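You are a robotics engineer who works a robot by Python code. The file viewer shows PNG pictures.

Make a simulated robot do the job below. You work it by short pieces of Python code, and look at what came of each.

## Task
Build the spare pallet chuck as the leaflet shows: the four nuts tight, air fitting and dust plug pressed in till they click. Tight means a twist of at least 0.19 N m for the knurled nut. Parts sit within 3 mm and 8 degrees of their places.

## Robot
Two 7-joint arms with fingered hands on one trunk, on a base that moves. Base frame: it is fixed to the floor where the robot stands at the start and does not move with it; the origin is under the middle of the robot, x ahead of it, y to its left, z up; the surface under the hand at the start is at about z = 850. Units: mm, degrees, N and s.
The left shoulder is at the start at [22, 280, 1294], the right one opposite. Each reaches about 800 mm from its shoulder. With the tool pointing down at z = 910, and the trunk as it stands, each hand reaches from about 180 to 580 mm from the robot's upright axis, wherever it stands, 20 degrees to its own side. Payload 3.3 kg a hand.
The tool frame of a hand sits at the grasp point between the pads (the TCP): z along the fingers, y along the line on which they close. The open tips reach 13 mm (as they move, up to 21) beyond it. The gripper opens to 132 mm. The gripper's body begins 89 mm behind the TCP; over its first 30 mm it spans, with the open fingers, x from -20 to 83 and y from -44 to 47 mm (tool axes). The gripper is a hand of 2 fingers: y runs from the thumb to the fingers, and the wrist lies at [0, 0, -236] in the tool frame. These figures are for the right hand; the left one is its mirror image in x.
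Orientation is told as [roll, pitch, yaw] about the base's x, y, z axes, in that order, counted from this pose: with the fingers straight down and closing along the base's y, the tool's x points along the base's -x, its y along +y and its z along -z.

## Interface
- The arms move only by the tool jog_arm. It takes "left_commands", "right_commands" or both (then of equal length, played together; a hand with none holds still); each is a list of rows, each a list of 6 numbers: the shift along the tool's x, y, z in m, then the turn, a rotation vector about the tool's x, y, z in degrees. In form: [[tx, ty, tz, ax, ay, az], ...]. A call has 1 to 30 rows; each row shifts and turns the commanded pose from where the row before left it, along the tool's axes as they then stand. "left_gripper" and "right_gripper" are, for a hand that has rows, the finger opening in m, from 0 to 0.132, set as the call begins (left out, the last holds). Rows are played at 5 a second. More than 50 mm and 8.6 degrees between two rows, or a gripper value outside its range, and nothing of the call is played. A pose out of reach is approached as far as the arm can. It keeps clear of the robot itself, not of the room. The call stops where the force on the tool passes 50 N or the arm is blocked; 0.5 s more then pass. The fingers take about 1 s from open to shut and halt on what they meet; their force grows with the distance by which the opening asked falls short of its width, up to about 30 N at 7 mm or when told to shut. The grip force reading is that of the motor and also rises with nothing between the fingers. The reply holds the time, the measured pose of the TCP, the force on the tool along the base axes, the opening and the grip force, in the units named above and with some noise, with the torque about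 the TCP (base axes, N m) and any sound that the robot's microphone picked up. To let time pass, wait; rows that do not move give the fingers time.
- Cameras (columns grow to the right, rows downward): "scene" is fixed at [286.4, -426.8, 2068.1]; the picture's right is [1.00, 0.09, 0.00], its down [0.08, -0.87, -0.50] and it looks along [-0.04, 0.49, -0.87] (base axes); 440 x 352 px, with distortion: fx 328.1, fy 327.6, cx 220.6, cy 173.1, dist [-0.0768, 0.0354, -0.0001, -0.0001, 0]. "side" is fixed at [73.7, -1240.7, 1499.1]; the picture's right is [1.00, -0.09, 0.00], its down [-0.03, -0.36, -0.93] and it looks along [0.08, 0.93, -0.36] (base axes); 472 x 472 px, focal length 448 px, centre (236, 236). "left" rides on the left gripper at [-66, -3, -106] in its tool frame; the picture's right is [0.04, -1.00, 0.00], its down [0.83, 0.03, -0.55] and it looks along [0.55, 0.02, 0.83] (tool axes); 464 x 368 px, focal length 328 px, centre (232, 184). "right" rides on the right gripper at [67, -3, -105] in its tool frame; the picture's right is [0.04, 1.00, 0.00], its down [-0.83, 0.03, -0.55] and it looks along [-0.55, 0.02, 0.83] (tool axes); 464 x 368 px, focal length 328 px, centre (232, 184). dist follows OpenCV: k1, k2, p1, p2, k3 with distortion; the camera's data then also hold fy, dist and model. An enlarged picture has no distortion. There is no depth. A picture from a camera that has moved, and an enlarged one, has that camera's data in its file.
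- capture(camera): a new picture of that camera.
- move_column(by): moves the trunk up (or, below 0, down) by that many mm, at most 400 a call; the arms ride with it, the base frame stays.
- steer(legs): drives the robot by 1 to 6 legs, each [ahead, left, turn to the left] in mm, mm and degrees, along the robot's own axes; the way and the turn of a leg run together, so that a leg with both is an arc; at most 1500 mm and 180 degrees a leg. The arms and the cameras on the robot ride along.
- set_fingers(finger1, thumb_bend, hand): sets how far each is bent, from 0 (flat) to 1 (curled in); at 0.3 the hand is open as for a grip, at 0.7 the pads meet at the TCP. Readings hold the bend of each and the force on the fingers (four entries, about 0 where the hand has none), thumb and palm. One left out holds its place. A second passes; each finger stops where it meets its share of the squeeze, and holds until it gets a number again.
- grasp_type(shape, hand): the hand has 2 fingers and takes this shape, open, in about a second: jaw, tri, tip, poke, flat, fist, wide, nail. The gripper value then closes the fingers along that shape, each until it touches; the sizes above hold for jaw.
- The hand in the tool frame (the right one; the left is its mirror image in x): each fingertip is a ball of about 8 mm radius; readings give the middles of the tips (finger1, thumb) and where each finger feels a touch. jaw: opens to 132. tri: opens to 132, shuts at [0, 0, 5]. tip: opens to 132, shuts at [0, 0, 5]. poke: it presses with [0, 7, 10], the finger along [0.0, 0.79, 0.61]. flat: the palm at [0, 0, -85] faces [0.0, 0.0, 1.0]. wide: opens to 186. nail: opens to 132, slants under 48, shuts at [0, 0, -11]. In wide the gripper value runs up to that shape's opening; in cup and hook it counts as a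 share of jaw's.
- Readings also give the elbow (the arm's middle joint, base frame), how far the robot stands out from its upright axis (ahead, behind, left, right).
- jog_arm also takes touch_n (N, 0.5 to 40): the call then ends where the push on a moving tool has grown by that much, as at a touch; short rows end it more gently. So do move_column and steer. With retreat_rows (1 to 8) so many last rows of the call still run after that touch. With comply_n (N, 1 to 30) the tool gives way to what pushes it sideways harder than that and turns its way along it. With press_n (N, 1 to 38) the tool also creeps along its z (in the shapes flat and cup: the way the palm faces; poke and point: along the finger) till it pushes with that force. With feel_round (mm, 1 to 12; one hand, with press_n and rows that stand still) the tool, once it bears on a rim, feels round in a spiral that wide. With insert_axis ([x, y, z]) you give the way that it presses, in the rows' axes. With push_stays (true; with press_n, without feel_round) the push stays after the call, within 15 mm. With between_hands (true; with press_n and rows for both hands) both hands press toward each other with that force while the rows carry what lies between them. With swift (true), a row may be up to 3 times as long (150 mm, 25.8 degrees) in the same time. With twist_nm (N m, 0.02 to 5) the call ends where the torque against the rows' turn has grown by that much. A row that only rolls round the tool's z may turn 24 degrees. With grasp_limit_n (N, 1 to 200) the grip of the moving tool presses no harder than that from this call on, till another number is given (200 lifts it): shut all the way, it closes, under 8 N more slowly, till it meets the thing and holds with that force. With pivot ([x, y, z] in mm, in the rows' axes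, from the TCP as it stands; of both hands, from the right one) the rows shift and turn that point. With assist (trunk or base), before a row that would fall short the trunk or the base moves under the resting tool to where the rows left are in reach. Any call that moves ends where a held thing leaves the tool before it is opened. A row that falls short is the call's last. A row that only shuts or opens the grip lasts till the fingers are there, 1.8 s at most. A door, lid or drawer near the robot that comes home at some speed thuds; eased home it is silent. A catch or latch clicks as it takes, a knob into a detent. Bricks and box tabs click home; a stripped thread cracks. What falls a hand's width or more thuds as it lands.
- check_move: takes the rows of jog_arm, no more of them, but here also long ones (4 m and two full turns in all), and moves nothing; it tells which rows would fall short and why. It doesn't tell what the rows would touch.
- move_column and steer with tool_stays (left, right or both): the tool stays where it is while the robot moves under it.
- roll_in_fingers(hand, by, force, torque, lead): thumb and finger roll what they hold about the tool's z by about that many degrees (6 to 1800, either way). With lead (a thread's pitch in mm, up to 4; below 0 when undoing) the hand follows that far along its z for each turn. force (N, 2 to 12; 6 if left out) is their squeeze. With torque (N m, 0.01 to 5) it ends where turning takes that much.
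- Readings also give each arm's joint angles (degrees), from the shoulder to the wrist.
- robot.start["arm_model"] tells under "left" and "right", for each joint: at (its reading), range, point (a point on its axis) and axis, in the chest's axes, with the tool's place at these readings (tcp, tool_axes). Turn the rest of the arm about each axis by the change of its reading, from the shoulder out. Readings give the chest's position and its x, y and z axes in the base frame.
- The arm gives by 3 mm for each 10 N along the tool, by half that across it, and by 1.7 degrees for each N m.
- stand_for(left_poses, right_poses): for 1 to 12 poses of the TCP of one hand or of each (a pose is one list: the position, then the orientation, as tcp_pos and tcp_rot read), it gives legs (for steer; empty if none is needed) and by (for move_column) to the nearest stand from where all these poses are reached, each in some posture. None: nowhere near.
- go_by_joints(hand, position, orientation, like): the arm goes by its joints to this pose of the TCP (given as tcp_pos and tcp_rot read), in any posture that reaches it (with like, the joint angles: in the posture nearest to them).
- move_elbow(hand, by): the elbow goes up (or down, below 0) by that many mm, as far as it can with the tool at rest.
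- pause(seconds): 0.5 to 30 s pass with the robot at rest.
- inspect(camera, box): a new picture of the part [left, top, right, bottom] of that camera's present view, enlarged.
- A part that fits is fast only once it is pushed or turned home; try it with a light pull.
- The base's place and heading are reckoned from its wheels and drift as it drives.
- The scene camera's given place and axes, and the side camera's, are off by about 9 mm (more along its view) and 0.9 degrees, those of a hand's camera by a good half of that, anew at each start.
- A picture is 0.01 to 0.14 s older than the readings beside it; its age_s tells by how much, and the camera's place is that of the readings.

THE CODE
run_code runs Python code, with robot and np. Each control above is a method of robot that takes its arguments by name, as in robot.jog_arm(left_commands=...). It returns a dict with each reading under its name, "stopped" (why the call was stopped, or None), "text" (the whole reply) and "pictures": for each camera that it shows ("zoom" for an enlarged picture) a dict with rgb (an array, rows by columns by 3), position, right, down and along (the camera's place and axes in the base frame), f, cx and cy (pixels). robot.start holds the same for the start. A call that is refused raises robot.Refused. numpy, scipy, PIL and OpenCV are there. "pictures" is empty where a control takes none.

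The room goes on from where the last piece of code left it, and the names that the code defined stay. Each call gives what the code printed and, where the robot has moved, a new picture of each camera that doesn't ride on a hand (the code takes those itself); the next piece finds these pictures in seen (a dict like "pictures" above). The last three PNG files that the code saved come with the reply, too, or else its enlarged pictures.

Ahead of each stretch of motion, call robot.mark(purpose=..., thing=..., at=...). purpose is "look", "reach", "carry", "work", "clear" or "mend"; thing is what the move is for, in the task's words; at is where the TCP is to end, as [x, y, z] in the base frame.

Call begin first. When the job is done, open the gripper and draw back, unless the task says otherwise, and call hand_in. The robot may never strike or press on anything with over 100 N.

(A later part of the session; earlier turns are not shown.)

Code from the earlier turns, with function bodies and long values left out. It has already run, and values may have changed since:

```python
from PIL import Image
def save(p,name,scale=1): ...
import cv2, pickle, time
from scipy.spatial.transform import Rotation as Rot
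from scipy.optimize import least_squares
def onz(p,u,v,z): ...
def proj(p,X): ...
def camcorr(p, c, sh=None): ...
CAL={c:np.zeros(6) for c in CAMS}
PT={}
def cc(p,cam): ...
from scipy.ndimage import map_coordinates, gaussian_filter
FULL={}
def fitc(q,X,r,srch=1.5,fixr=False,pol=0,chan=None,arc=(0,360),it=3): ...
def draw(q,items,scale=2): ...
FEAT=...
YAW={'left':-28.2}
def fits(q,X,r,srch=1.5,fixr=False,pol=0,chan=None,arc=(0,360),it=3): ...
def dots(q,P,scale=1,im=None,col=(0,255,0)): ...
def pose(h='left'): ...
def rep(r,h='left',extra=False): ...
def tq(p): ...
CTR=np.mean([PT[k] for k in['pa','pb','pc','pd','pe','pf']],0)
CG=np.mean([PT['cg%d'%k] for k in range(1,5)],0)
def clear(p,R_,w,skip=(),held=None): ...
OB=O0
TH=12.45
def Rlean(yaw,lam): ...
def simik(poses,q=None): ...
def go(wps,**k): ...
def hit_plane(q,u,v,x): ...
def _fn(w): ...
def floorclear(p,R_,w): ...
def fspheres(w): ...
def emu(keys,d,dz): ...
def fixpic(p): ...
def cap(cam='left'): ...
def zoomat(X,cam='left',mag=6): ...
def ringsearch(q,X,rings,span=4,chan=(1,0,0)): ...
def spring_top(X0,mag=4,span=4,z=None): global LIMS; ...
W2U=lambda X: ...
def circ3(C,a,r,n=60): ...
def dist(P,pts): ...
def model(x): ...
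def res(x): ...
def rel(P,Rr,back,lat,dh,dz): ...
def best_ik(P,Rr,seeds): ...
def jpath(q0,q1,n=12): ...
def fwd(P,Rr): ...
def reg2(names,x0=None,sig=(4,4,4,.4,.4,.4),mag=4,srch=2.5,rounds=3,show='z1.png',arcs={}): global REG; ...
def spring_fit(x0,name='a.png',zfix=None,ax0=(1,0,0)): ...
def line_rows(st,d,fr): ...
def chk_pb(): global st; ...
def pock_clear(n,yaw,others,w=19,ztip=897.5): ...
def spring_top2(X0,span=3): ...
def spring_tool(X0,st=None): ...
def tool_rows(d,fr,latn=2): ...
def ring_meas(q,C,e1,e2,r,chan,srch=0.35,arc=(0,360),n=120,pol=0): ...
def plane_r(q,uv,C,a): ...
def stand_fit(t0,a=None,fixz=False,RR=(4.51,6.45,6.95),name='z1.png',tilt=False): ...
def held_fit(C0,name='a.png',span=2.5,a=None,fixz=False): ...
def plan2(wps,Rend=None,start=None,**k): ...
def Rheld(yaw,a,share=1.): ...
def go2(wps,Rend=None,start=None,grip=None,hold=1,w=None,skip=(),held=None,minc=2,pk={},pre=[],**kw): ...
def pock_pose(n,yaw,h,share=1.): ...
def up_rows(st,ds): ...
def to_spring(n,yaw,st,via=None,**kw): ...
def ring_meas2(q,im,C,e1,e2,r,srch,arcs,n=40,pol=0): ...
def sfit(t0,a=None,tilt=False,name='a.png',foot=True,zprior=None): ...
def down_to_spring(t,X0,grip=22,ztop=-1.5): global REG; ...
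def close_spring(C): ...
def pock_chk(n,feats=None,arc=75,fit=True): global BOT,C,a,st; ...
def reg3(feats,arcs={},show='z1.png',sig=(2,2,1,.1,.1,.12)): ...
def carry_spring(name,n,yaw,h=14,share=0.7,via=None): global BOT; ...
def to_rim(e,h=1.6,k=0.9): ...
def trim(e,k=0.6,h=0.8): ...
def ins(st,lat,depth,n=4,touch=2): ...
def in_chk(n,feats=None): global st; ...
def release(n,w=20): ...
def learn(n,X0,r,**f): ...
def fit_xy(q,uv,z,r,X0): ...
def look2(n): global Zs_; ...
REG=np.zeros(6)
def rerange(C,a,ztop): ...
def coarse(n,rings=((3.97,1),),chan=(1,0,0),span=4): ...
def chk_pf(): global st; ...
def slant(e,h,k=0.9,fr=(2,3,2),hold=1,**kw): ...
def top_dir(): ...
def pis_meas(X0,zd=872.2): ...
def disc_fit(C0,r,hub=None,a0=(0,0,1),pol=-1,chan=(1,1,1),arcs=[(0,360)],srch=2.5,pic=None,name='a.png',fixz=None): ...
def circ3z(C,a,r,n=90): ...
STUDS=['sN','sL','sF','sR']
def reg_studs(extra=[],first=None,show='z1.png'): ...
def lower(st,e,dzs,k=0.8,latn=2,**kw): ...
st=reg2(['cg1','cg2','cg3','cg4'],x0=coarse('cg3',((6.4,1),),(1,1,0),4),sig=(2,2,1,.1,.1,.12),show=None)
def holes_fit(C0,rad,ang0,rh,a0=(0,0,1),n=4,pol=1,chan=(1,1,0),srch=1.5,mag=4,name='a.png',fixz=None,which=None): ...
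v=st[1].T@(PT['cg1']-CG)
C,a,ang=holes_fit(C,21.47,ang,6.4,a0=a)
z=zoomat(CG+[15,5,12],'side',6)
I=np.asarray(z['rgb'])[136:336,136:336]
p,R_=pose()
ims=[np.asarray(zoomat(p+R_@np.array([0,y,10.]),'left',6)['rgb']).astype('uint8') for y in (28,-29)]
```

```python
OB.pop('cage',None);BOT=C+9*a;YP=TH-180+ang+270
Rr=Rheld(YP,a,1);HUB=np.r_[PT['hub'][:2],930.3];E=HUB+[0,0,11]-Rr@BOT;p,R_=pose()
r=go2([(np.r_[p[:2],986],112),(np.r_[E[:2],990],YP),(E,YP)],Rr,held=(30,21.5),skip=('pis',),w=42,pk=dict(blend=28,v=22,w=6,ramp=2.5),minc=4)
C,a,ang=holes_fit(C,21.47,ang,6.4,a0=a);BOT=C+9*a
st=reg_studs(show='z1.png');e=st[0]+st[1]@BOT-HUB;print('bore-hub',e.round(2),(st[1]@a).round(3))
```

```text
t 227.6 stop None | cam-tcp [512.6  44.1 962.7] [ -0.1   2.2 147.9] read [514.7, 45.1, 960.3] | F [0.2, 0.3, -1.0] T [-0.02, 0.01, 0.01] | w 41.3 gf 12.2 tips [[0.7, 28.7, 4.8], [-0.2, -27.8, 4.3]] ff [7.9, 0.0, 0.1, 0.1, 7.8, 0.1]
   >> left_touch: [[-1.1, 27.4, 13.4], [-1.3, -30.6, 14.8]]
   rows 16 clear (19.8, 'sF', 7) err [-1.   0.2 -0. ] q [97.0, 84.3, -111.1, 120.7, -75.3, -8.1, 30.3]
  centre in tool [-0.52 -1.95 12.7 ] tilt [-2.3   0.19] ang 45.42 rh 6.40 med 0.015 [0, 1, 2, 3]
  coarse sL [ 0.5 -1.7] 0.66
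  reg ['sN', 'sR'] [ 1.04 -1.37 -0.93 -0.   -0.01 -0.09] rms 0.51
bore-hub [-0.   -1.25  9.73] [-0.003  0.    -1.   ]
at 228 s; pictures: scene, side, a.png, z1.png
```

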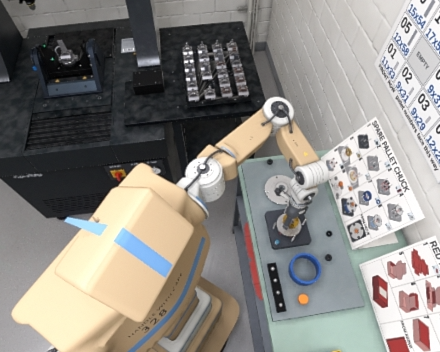

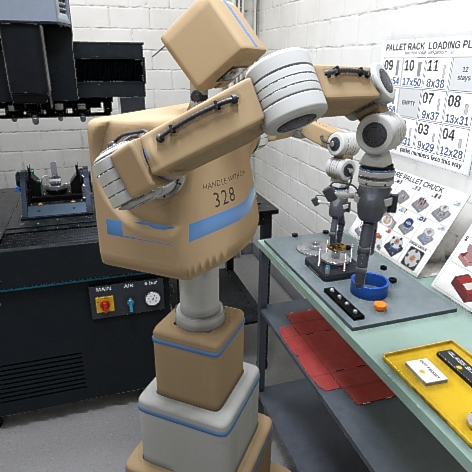

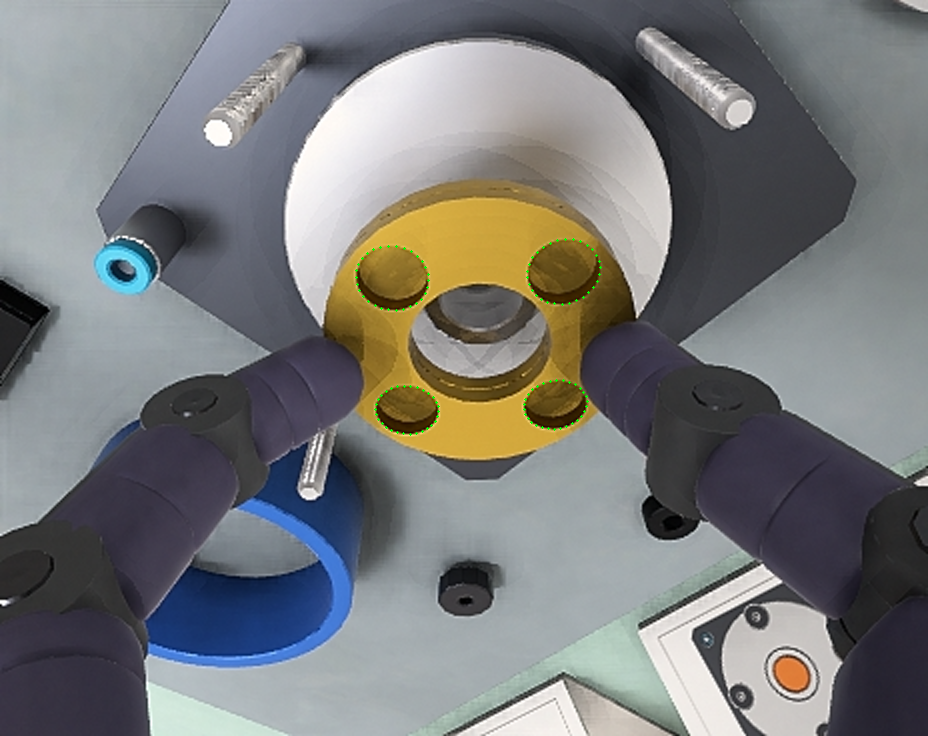

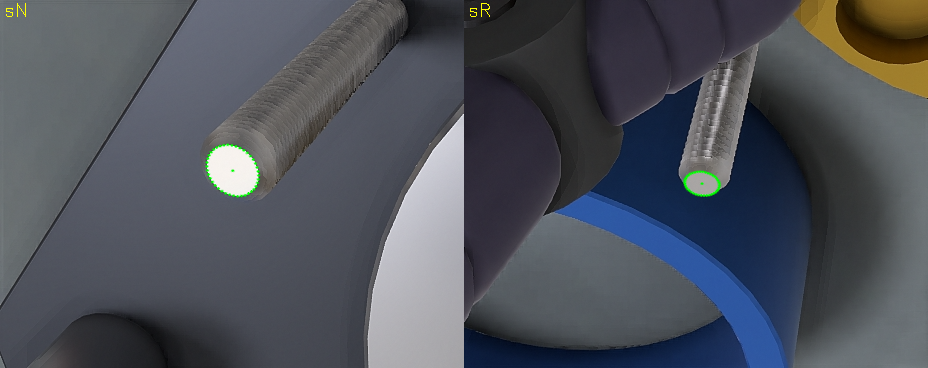

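```python
FEAT['sL']=FEAT['sN']=FEAT['sF']=FEAT['sR']={'r':1.8,'srch':0.9,'pol':-1}
def cage_chk(fit=True):
    global st,C,a,ang,BOT
    if fit: C,a,ang=holes_fit(C,21.47,ang,6.4,a0=a);BOT=C+9*a
    st=reg_studs(['t_fit'],first='sN',show=None);q=camcorr(FULL['left'],CAL['left'],REG);y=YAW['left']
    Xd,rd,ed=fitc(q,np.r_[HUB[:2],908.2],46,srch=2,pol=-1,it=5,arc=(y-95,y+95))
    e=st[0]+st[1]@BOT-np.r_[Xd[:2],930.3];print('  disc',(Xd-HUB).round(2)[:2],'r %.2f'%rd,'bore-hub',e.round(2));return e
e=cage_chk(False);slant(e,1.8,k=0.8,fr=(2,3,2));e=cage_chk()
```

```text
coarse sN [ 0.9 -0.9] 0.95
  reg ['sN', 'sR', 't_fit'] [ 0.99 -1.36 -1.01 -0.03 -0.02 -0.05] rms 0.56
  disc [-0.13 -0.09] r 45.85 bore-hub [ 0.14 -1.17  9.7 ]
t 228.7 stop None | cam-tcp [510.8  43.8 956. ] [ -0.    2.2 147.9] read [512.9, 45.5, 952.8] | F [0.0, -0.1, -1.8] T [0.01, 0.01, 0.04] | w 41.3 gf 11.8 tips [[0.7, 28.7, 4.8], [-0.2, -27.8, 4.3]] ff [8.0, 0.0, 0.0, 0.0, 7.9, 0.1]
   >> left_touch: [[-1.0, 28.0, 13.1], [-0.6, -31.3, 13.9]]
  centre in tool [-0.52 -1.95 12.71] tilt [-2.35  0.18] ang 45.42 rh 6.40 med 0.014 [0, 1, 2, 3]
  coarse sN [1.4 1. ] 0.87
  reg ['t_fit'] [ 1.22  1.36 -0.2   0.01 -0.01  0.01] rms 0.33
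  disc [0.41 1.11] r 46.36 bore-hub [-1.96  0.13  3.81]
at 229 s; pictures: scene, side, a.png
```

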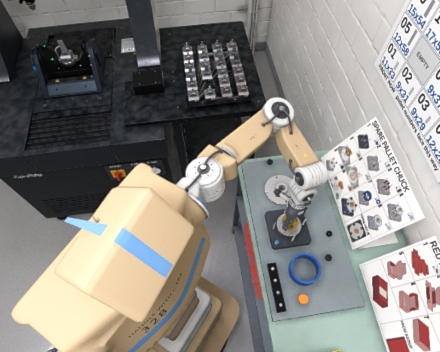

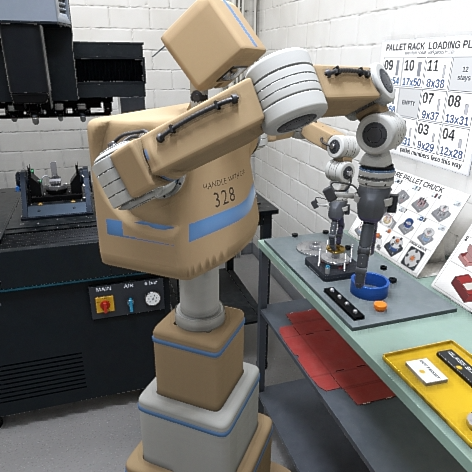

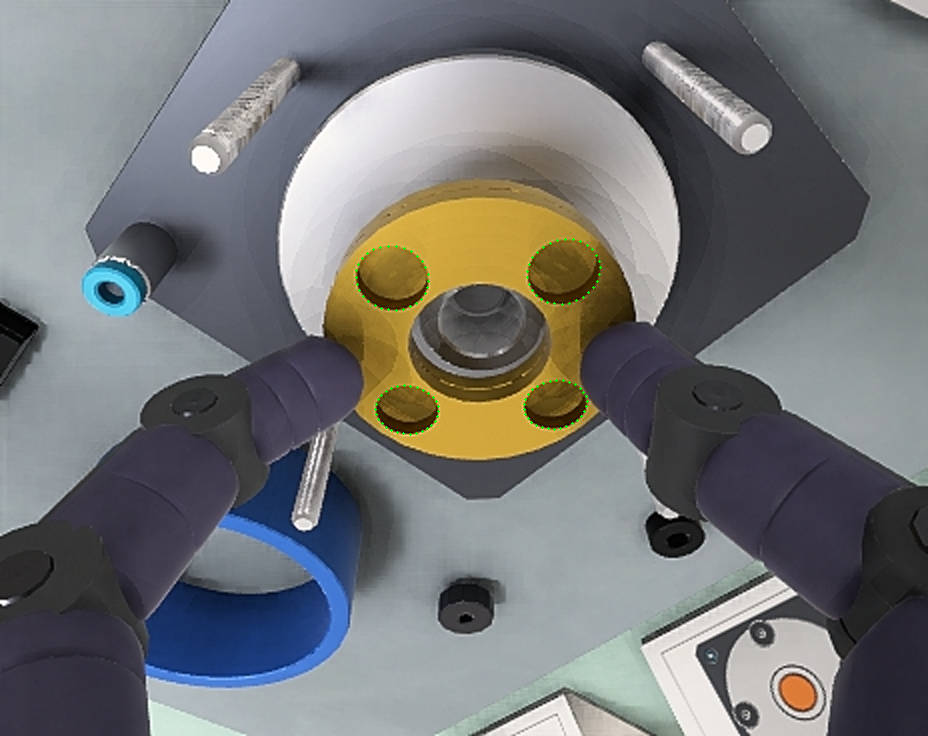

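```python
def level_disc(X0,r,arc,pol=-1,chan=(1,1,1),srch=3):
    """a level circle of known radius, range from its size; returns centre in base axes relative to the present cam pose"""
    p,R_=pose();q=cc(FULL['left'],'left');X,r_,e_=fitc(q,X0,r,srch=srch,pol=pol,chan=chan,it=6,arc=arc);o=q['position'];return o+(X-o)*r/r_,r_,e_
def cage_chk(fit=True):
    global st,C,a,ang,BOT
    if fit: C,a,ang=holes_fit(C,21.47,ang,6.4,a0=a);BOT=C+9*a
    st=pose();y=YAW['left'];Xd,r_,e_=level_disc(np.r_[HUB[:2],908.2],45.9,(y-100,y+100))
    e=st[0]+st[1]@BOT-(Xd+[0,0,22.1]);print('  r %.2f e %.2f'%(r_,e_),'bore-hub',e.round(2),'tool',(st[1].T@e).round(2))
    z=zoomat(Xd+[0,0,26],'left',4);q=cc(z,'left');Image.fromarray(draw(q,[(Xd+[0,0,21.6],12.95),(st[0]+st[1]@(C+8.5*a),13.55,(0,200,255))],2)).save('z1.png');return e
e=cage_chk(False)
for n in ('sN','sL','sR'):
    z=zoomat(PT[n],'left',4);X,s=ringsearch(cc(z,'left'),PT[n],((1.8,-1),),3.5,(1/3,1/3,1/3));print(n,(X-PT[n]).round(2),s,fitc(cc(z,'left'),X,1.8,srch=0.5,pol=-1)[1:])
```

```text
r 46.50 e 0.08 bore-hub [-1.25 -0.21  2.22] tool [-0.86  0.84 -2.26]
sN [-1.35 -0.98  0.  ] 0.6901298360270564 (np.float64(2.0336892622323495), 0.009173848304041252)
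sL [-0.36  0.93  0.  ] 0.5016380162028847 (np.float64(2.0509802937144697), 0.02439240499069637)
sR [ 0.31 -1.77  0.  ] 0.7370932239642043 (np.float64(2.035218497433162), 0.014905916231205732)
at 229 s; pictures: z1.png
```

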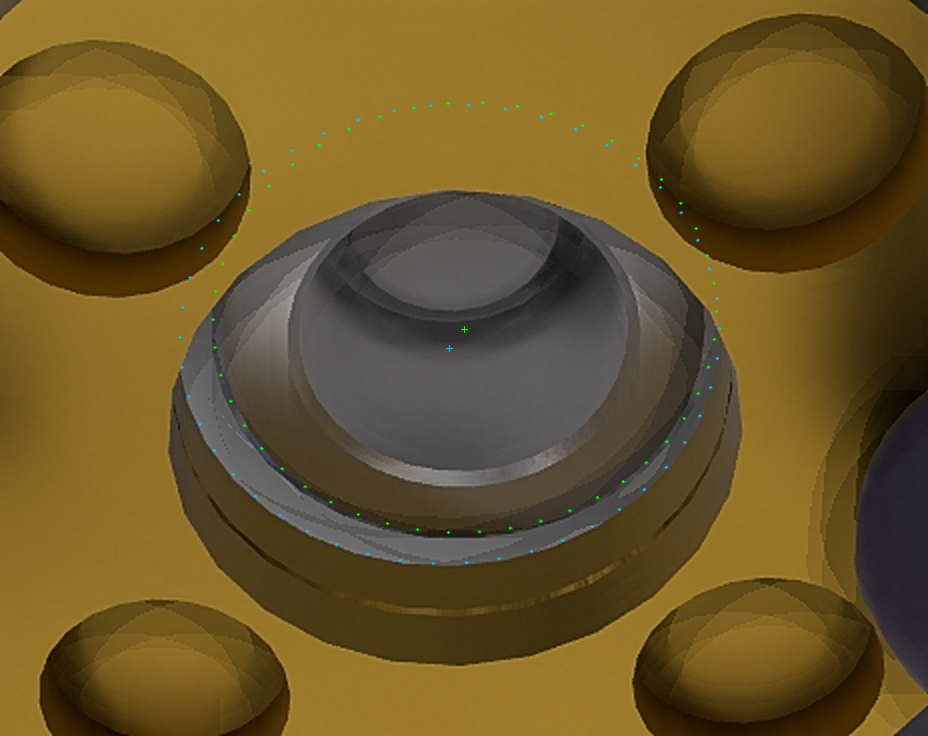

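```python
for n in STUDS: FEAT[n]={'r':2.0,'srch':0.9,'pol':-1}
e=st[1]@np.array([-0.75,0.6,-2.2]);r=lower(st,e,[0.6,1,1.2,1.2,1.2],k=0.8,latn=2,touch_n=2);e=cage_chk()
```

```text
t 230.0 stop None | cam-tcp [511.3  45.1 950.6] [ -0.1   2.3 147.9] read [512.8, 46.8, 949.0] | F [0.7, 0.0, -1.8] T [-0.01, -0.03, 0.01] | w 41.0 gf 12.4 tips [[0.7, 28.7, 4.8], [-0.2, -27.8, 4.3]] ff [7.9, 0.0, 0.0, 0.0, 8.2, 0.0]
   >> left_touch: [[-1.6, 27.4, 13.3], [-1.0, -31.7, 14.3]]
  centre in tool [-0.56 -2.01 12.74] tilt [1.77 0.2 ] ang 45.42 rh 6.40 med 0.015 [0, 1, 2, 3]
  r 46.29 e 0.08 bore-hub [-0.18 -0.72 -2.52] tool [0.13 0.71 2.52]
at 230 s; pictures: scene, side, a.png, z1.png
```

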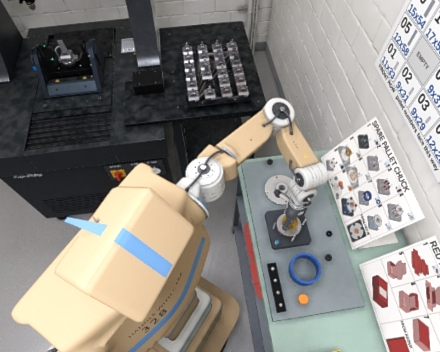

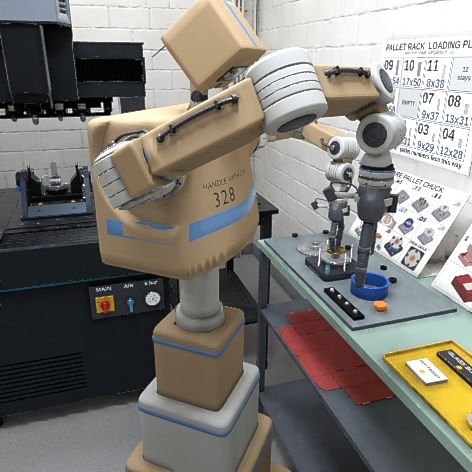

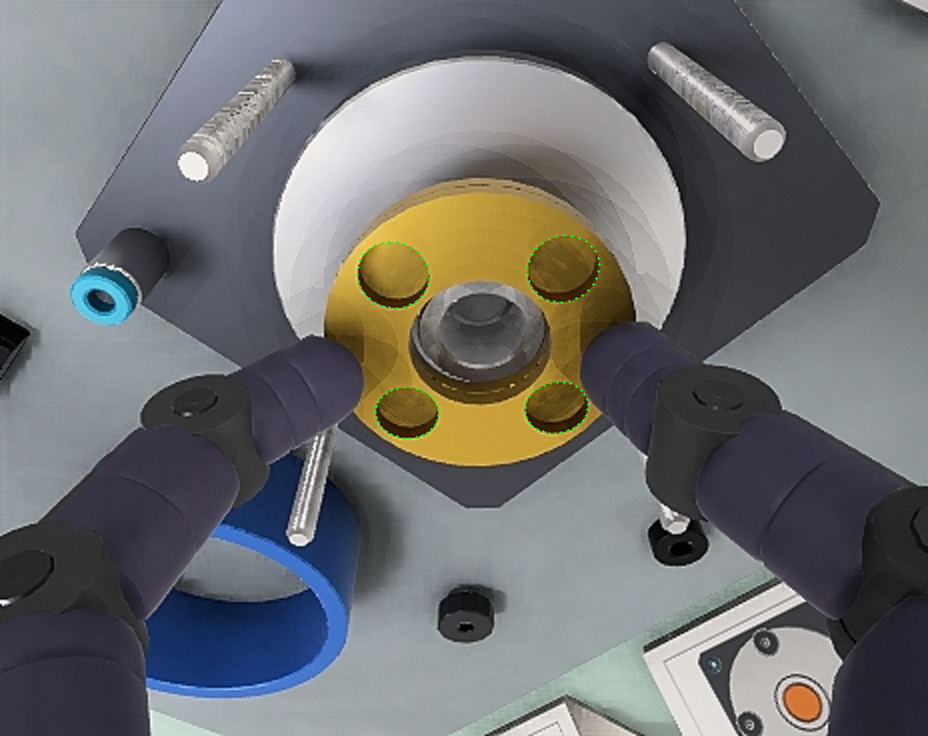

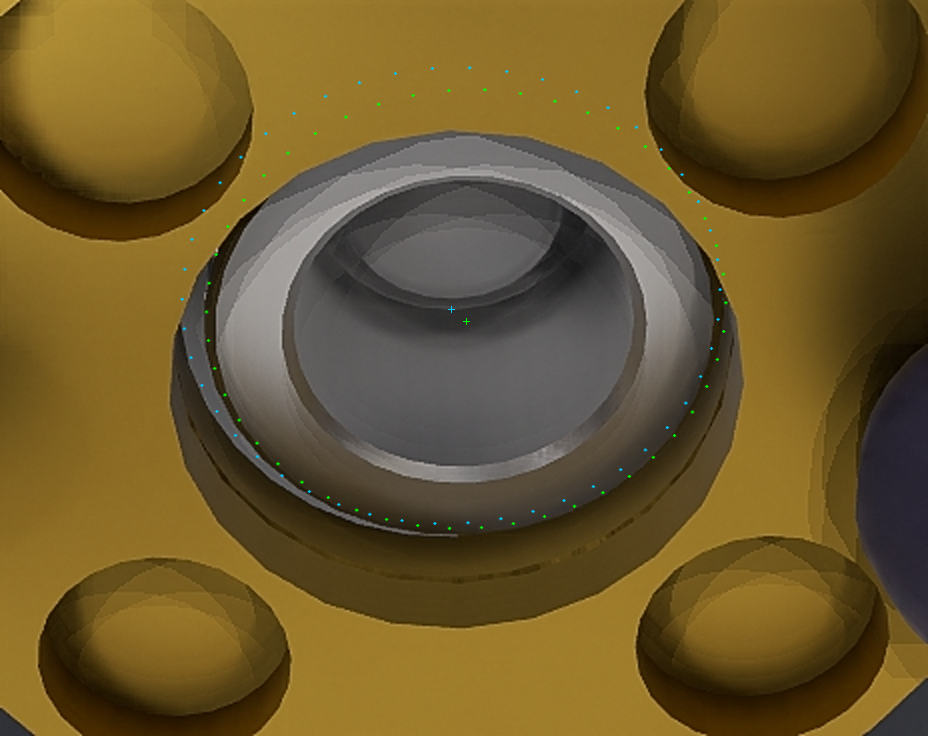

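```python
e=st[1]@np.array([-0.45,0.6,0]);r=lower(st,e,[0.8,1.2,1.5,2,2.5,3,3,2.5,1.5,1,0.8,0.7],k=0.9,latn=2,touch_n=2.5);e=cage_chk();print((st[1]@a).round(3))
```

```text
t 233.2 stop stopped in row 12 (left hand): the force on the tool changed by as much as was asked; the commanded pose now lies on the row's line, as far along as the tool got | cam-tcp [513.5  44.7 930.5] [ -0.1   2.3 147.9] read [514.3, 45.2, 927.0] | F [-0.1, -0.5, -0.3] T [-0.02, 0.02, 0.0] | w 41.2 gf 11.6 tips [[0.7, 28.7, 4.8], [-0.2, -27.8, 4.3]] ff [8.5, 0.0, 0.0, 0.0, 8.2, 0.0]
   >> left_touch: [[-1.0, 27.7, 12.8], [-0.1, -30.4, 13.7]]
   >> stopped in row 12 (left hand): the force on the tool changed by as much as was asked; the commanded pose now lies on the row's line, as far along as the tool got
  centre in tool [-0.52 -1.94 12.75] tilt [-2.26  0.13] ang 45.43 rh 6.40 med 0.013 [0, 1, 2, 3]
  r 46.44 e 0.06 bore-hub [  0.51  -0.54 -22.84] tool [-0.2   0.21 22.86]
[-0.    -0.001 -1.   ]
at 233 s; pictures: scene, side, a.png, z1.png
```

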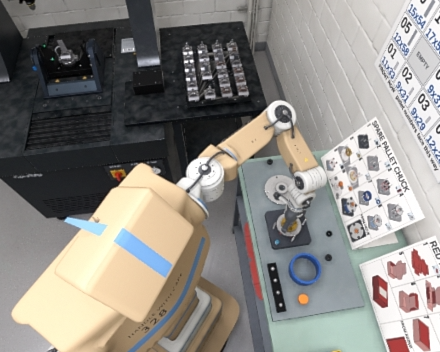

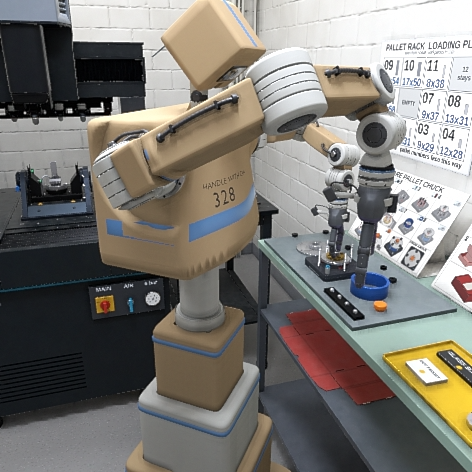

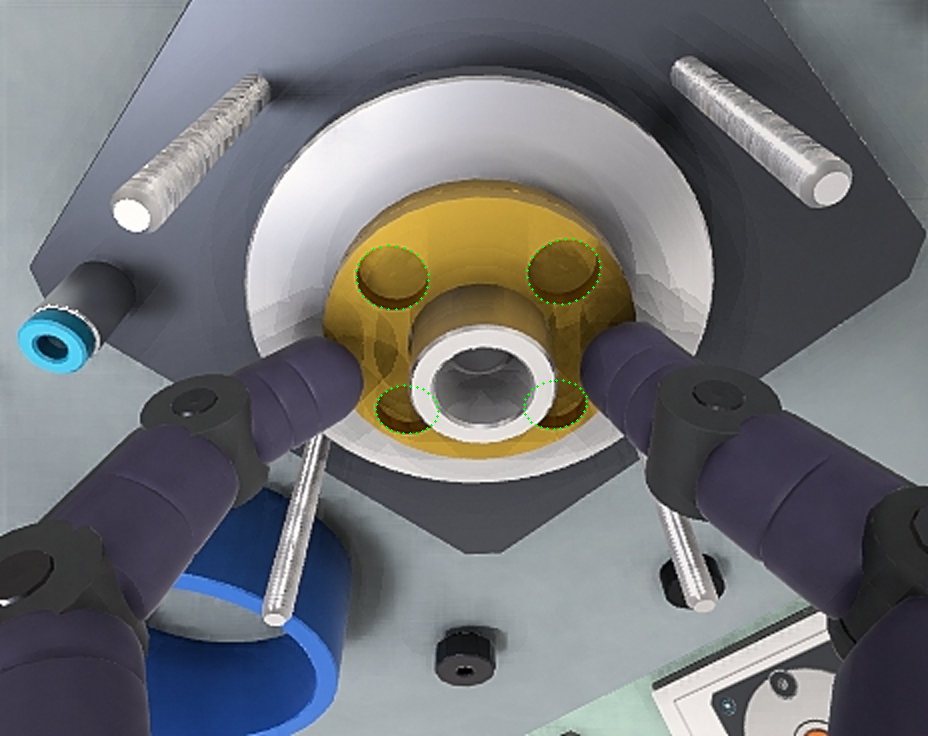

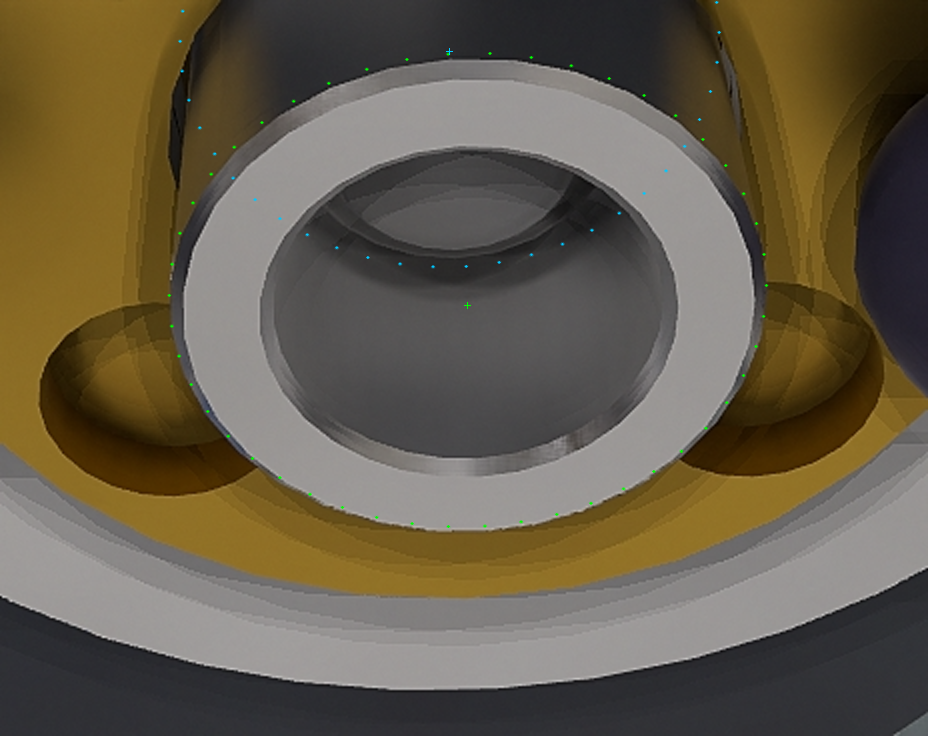

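```python
robot.mark(purpose='clear',thing='ball cage',at=[float(st[0][0]),float(st[0][1]),968.])
r=rep(robot.jog_arm(left_commands=[[0.]*6]*2+up_rows(st,[5,14,13,6]),left_gripper=0.056));assert r['stopped'] is None
OB['cage']=(CTR[:2].copy(),30,917.3)
st=reg_studs(['t_fit'],first='sN',show=None)
ims=[]
for n,az in (('kF',0),('kL',90),('kN',180),('kR',270)):
    X0=np.r_[HUB[:2],917.2]+21.47*np.array([np.cos(np.radians(TH+az)),np.sin(np.radians(TH+az)),0])
    ims.append(learn(n,X0,6.4,srch=1.5,pol=1,chan=(1,1,0)));print('   d',(PT[n]-X0).round(2))
q=camcorr(FULL['left'],CAL['left'],REG);Image.fromarray(draw(q,[(PT[n],6.4) for n in('kF','kL','kN','kR')],2)).save('a.png')
r=rep(robot.grasp_type(shape='nail',hand='left'));SHAPE='nail'
cap('side');save(zoomat(PT['b2'],'side',6),'z1.png',2)
for b in ('b1','b2','b3','b4'):
    print(b,[(y,clear(np.r_[PT[b][:2],872.],Rlean(y,0),26,skip=(b,))) for y in (47,57,67,102,127,137,147,157,167)])
```

```text
t 235.8 stop None | cam-tcp [513.9  43.5 969.5] [ -0.    2.4 147.9] read [515.3, 44.0, 965.4] | F [0.7, -0.2, 0.1] T [0.0, 0.01, 0.01] | w 56.7 gf 0.0 tips [[-0.1, 35.7, 4.4], [-0.3, -36.6, 5.3]] ff [0.1, 0.0, 0.0, 0.1, 0.1, 0.1]
  coarse sN [ 0.2 -0.4] 0.92
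  reg ['sN', 'sL', 'sF', 'sR', 't_fit'] [ 0.22 -1.42 -2.35  0.   -0.05 -0.07] rms 0.81
kF [535.53  49.87 917.2 ] r 6.35 e 0.015
   d [-0.05 -0.35  0.  ]
kL [510.14  66.1  917.2 ] r 6.35 e 0.013
   d [ 0.15 -0.46  0.  ]
kN [493.95  40.73 917.2 ] r 6.35 e 0.016
   d [ 0.3  -0.24  0.  ]
kR [519.33  24.5  917.2 ] r 6.35 e 0.019
   d [ 0.09 -0.13  0.  ]
t 236.7 stop None | cam-tcp [513.9  43.4 969.5] [ -0.    2.4 147.9] read [515.3, 43.9, 965.4] | F [-0.2, 0.8, -0.3] T [0.06, 0.01, 0.0] | w 131.2 gf 0.1 tips [[-0.3, 74.7, 5.4], [1.1, -73.8, 4.9]] ff [0.0, 0.1, 0.1, 0.0, 0.1, 0.1]
b1 [(47, (8.3, 'b2')), (57, (9.6, 'ring')), (67, (2.6, 'ring')), (102, (-4.0, 'ring')), (127, (9.4, 'ring')), (137, (17.8, 'ring')), (147, (14.8, 'b2')), (157, (9.0, 'b2')), (167, (2.8, 'b2'))]
b2 [(47, (8.3, 'b1')), (57, (14.2, 'b3')), (67, (19.4, 'b1')), (102, (-3.3, 'ring')), (127, (-2.8, 'ring')), (137, (1.7, 'ring')), (147, (8.5, 'ring')), (157, (8.9, 'b3')), (167, (2.7, 'b3'))]
b3 [(47, (8.3, 'b2')), (57, (14.2, 'b2')), (67, (19.1, 'plug')), (102, (19.3, 'ring')), (127, (8.1, 'ring')), (137, (8.0, 'ring')), (147, (10.5, 'ring')), (157, (8.9, 'b2')), (167, (2.7, 'b2'))]
b4 [(47, (8.4, 'b3')), (57, (14.2, 'b3')), (67, (19.5, 'b3')), (102, (11.6, 'plug')), (127, (16.2, 'plug')), (137, (19.9, 'b3')), (147, (14.7, 'b3')), (157, (8.9, 'b3')), (167, (2.7, 'b3'))]
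at 237 s; pictures: scene, side, a.png, z1.png
```

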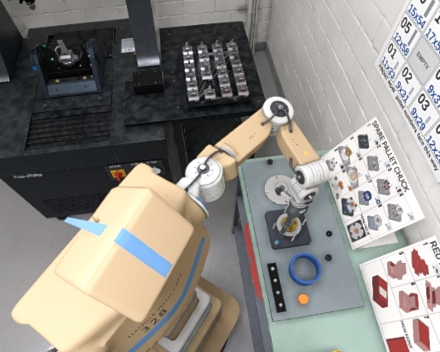

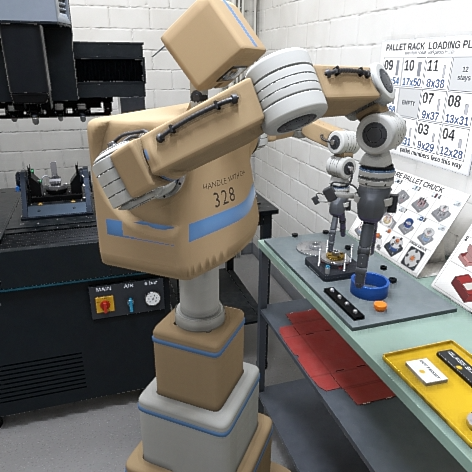

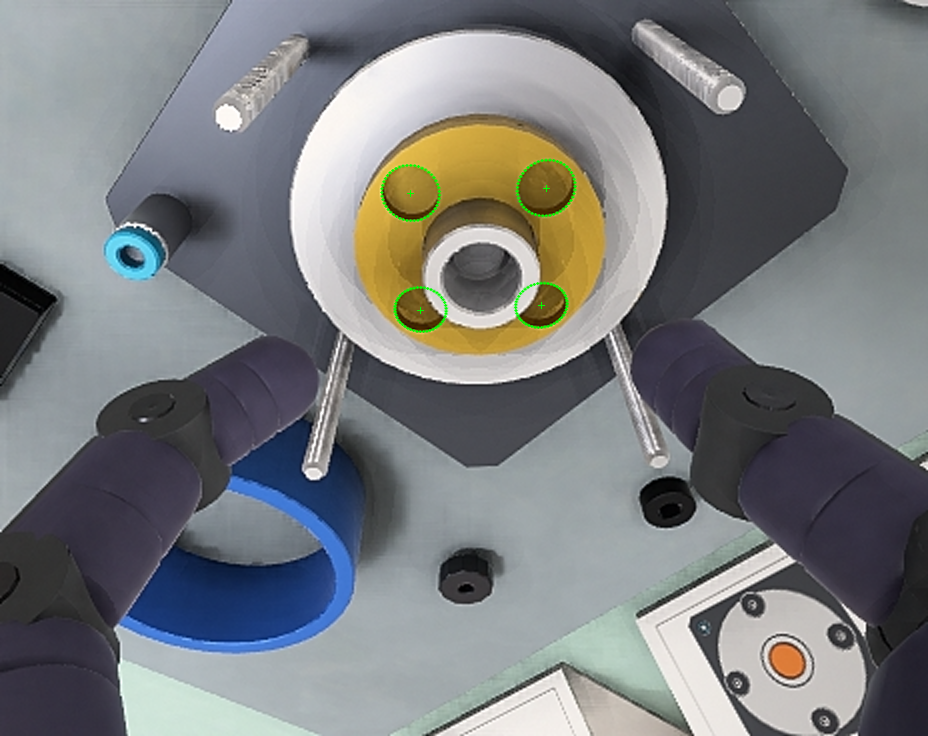

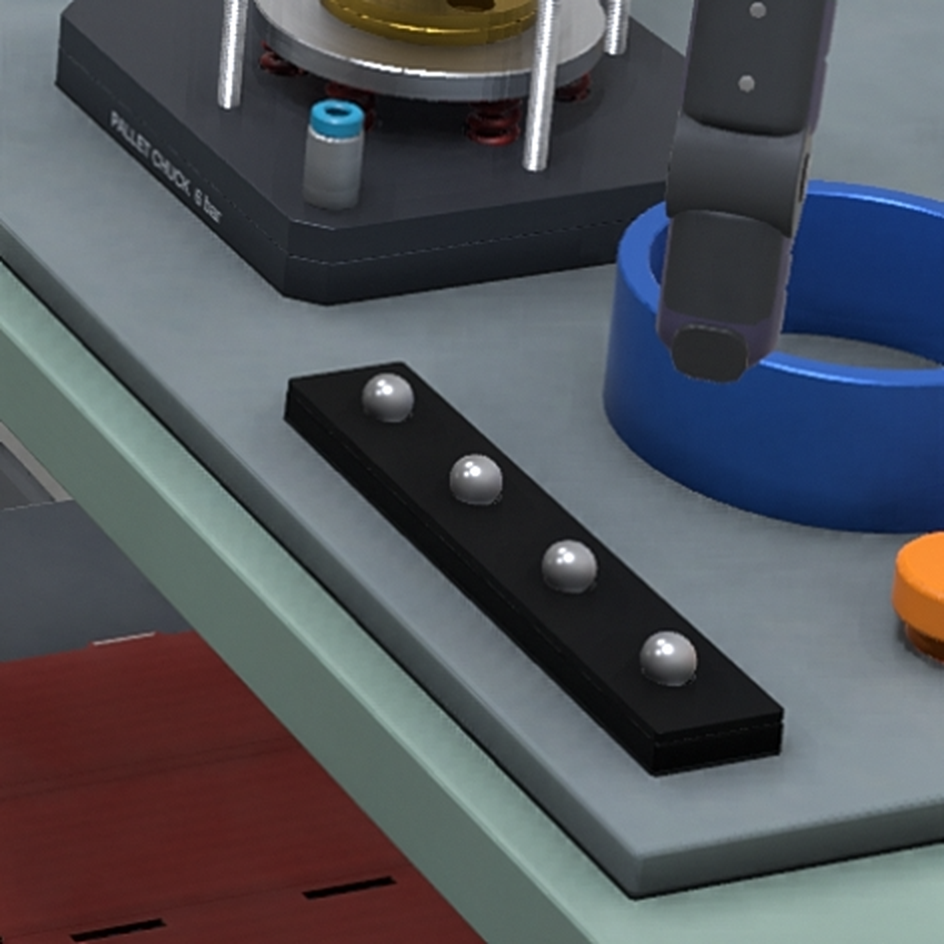

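```python
AIMN=np.array([0.5,-0.5,0])
def ball_meas(X0,name='a.png',fixr=False):
    p,R_=pose();z=zoomat(X0,'left',6);q=cc(z,'left')
    im=gaussian_filter(np.asarray(z['rgb']).astype(float).mean(-1),3);m=(im>max(45,np.percentile(im,60)+18)).astype('uint8')
    from scipy import ndimage as ndi
    lab,n=ndi.label(m);u0,v0=proj(q,X0);rp=6*q['f']/np.linalg.norm(X0-q['position'])
    best=min(range(1,n+1),key=lambda k:np.hypot(*(np.array(ndi.center_of_mass(lab==k))[::-1]-[u0,v0]))+abs(np.sqrt((lab==k).sum()/np.pi)-rp)*2)
    v,u=ndi.center_of_mass(lab==best);X1=onz(q,u,v,X0[2])
    X,r_,e_,P=fits(q,X1,6,srch=1.2,pol=-1,it=5);o=q['position'];Xz=o+(X-o)*(X0[2]-o[2])/(X[2]-o[2]);Xs=o+(X-o)*5.97/r_
    Image.fromarray(dots(q,P[::2])).save(name);print('  ball at its height',(R_.T@(Xz-p)).round(2),'by size',(R_.T@(Xs-p)).round(2),'r %.2f e %.3f'%(r_,e_));return R_.T@(Xz-p),R_.T@(Xs-p),Xz
def to_ball(b,yaw,start=None,pre=[],grip=22,**kw):
    p,R_=start or pose();Rg=Rlean(yaw,0);E=np.r_[PT[b][:2],886]-Rg@AIMN
    robot.mark(purpose='reach',thing='ball',at=[float(E[0]),float(E[1]),871.])
    w0=[(np.r_[p[:2],964],YAW['left'])] if pre else []
    return go2(w0+[(np.r_[p[:2]+(E[:2]-p[:2])*0.55,966],YAW['left']+(yaw-YAW['left'])*0.6),(np.r_[E[:2],940],yaw),(E,yaw)],start=start,pre=pre,grip=grip,skip=(b,),pk=dict(blend=25,v=36,ramp=1.5),**kw)
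r=to_ball('b1',142);save(FULL['left'],'z1.png',2);tz,ts,Xb=ball_meas(PT['b1'])
```

```text
t 239.0 stop None | cam-tcp [ 457.8 -117.3  880.3] [ -0.   -0.3 141.9] read [457.9, -115.7, 878.6] | F [0.4, 1.2, 0.5] T [0.01, -0.02, -0.04] | w 24.6 gf 6.1 tips [[0.1, 16.8, -12.0], [0.1, -21.5, -12.4]] ff [0.1, 0.0, 0.0, 0.0, 0.0, 0.0]
   rows 9 clear (21.6, 'b2', 7) err [-0.6  1.5 -5.7] q [82.0, 45.9, -115.8, 117.6, -63.9, -19.4, 57.6]
  ball at its height [-0.42 -0.95  1.85] by size [-0.37 -0.95  1.93] r 5.98 e 0.023
at 239 s; pictures: scene, side, z1.png, a.png
```

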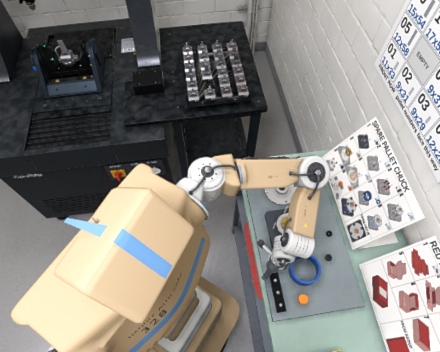

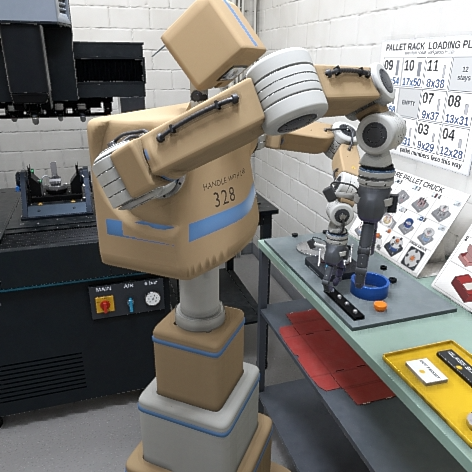

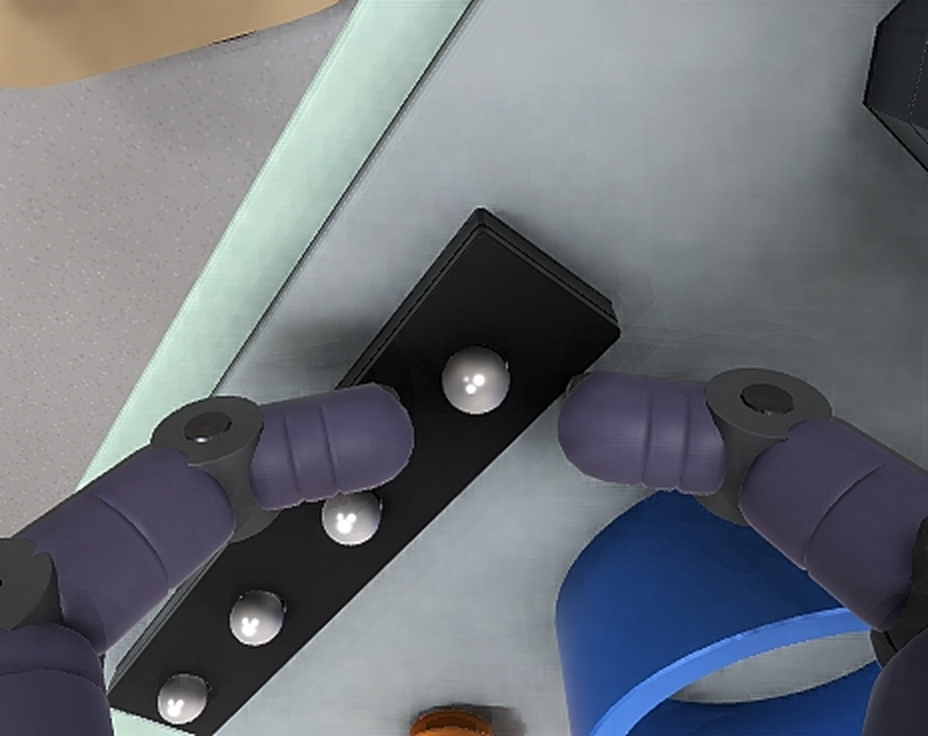

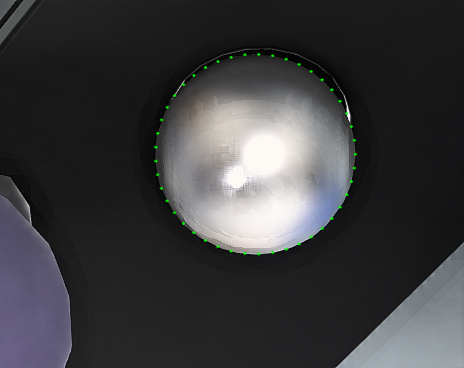

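```python
def down_to_ball(t,Xb,zc=-3.8,grip=21):
    r=rep(robot.jog_arm(left_commands=tool_rows([0.8*(t[0]-AIMN[0]),0.8*(t[1]-AIMN[1]),t[2]-zc],[2,2,1],3)+[[0.]*6],left_gripper=grip/1000));assert r['stopped'] is None
    out=ball_meas(Xb);save(zoomat(pose()[0]+pose()[1]@np.array([0,0,-6.]),'left',4),'z1.png',2);return out
tz,ts,Xb=down_to_ball(ts,Xb)
```

```text
t 240.0 stop None | cam-tcp [ 457.2 -116.9  877.3] [ -0.   -0.2 141.9] read [458.0, -116.2, 874.0] | F [0.6, 0.4, 0.2] T [0.01, -0.04, 0.0] | w 20.3 gf 0.0 tips [[0.5, 17.8, -11.6], [0.1, -19.3, -10.8]] ff [0.0, 0.0, 0.0, 0.0, 0.0, 0.0]
  ball at its height [ 1.95 -0.98 -1.17] by size [ 0.53 -0.98 -3.08] r 6.11 e 0.020
at 240 s; pictures: scene, side, a.png, z1.png
```

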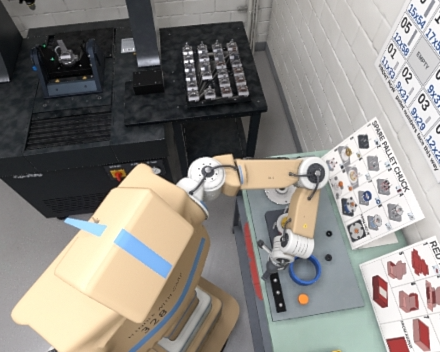

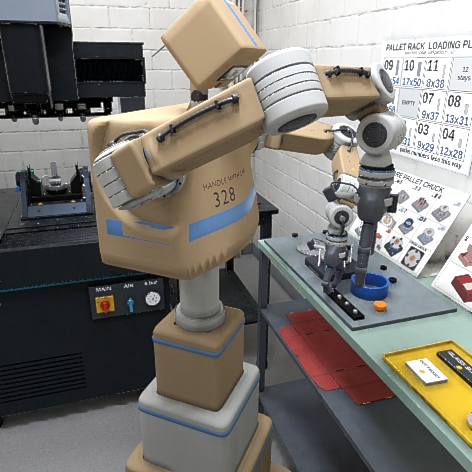

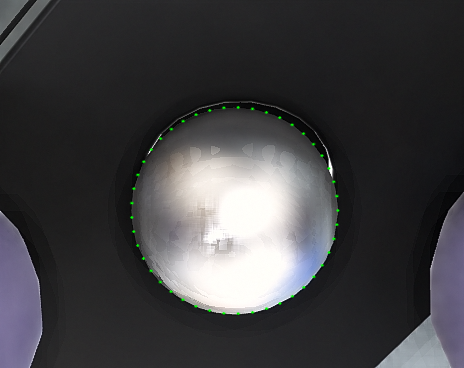

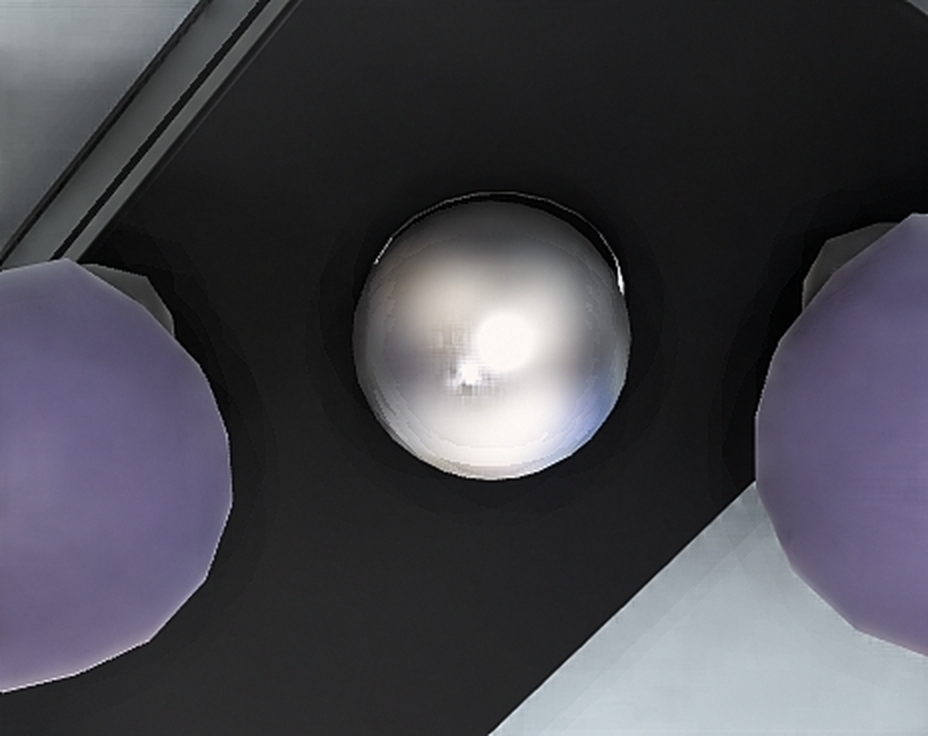

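```python
r=rep(robot.jog_arm(left_commands=[[0.]*6]*5,press_n=3));tz,ts,Xb=ball_meas(Xb);save(zoomat(pose()[0]+pose()[1]@np.array([0,0,-6.]),'left',4),'z1.png',2)
```

```text
t 241.3 stop None | cam-tcp [ 456.7 -117.7  872.1] [ -0.   -0.2 141.8] read [458.3, -117.0, 868.9] | F [-0.3, 0.0, 0.5] T [0.01, -0.01, 0.01] | w 20.3 gf 0.1 tips [[0.5, 17.8, -11.6], [0.1, -19.3, -10.8]] ff [0.2, 0.0, 0.0, 0.1, 0.7, 0.0]
   >> left_mean force: [-0.19, 0.0, 0.27]
   >> left_touch: [-, [0.3, -19.5, -2.7]]
  ball at its height [ 0.99 -0.7  -6.33] by size [ 0.39 -0.71 -7.1 ] r 6.04 e 0.021
at 242 s; pictures: scene, side, a.png, z1.png
```

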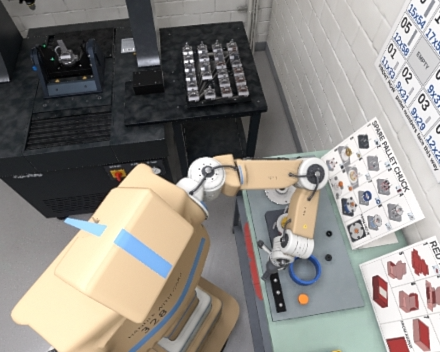

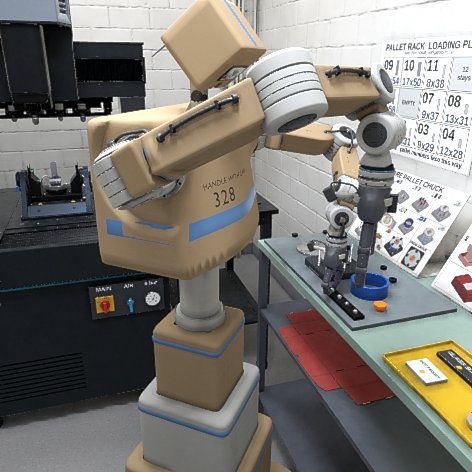

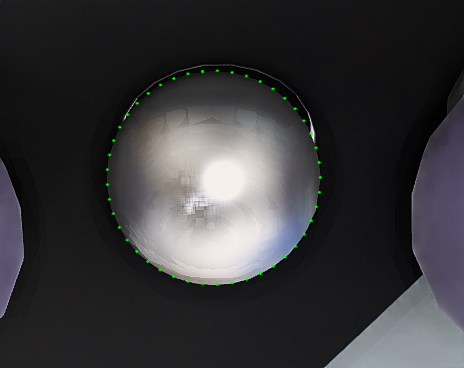

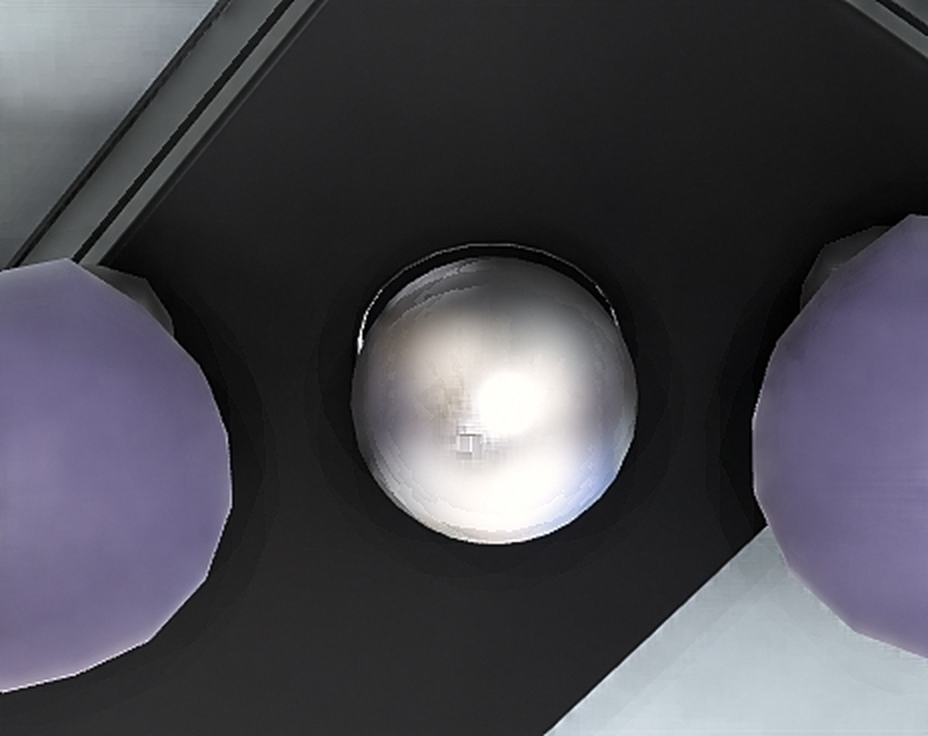

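```python
r=rep(robot.jog_arm(left_commands=[[0.]*6]*3,press_n=3))
r=rep(robot.jog_arm(left_commands=[[0.]*6]*3,left_gripper=0,grasp_limit_n=5,press_n=3))
save(zoomat(pose()[0]+pose()[1]@np.array([0,0,-6.]),'left',4),'z1.png',2)
```

```text
t 243.0 stop None | cam-tcp [ 457.2 -117.3  871.8] [ -0.1  -0.2 141.8] read [458.8, -116.6, 868.5] | F [0.4, 1.5, 3.4] T [0.04, -0.04, 0.01] | w 21.4 gf 0.0 tips [[0.5, 17.8, -11.6], [-0.2, -19.3, -12.0]] ff [1.3, 0.0, 0.0, 0.0, 3.0, 0.1]
   >> left_mean force: [-0.41, 0.13, 2.62]
   >> left_touch: [[0.2, 16.5, -2.5], [0.1, -18.2, -3.1]]
t 244.1 stop None | cam-tcp [ 457.4 -116.9  870.9] [  0.   -0.2 141.9] read [459.3, -115.4, 868.1] | F [0.3, -1.1, 1.2] T [-0.02, 0.01, 0.03] | w 9.0 gf 5.2 tips [[-0.6, 11.4, -12.2], [0.1, -11.1, -11.6]] ff [2.1, 0.1, 0.1, 0.0, 1.7, 0.0]
   >> left_mean force: [0.21, 0.21, 2.91]
   >> left_touch: [[0.4, 4.7, -9.1], [0.8, -5.7, -9.3]]
at 244 s; pictures: scene, side, z1.png
```

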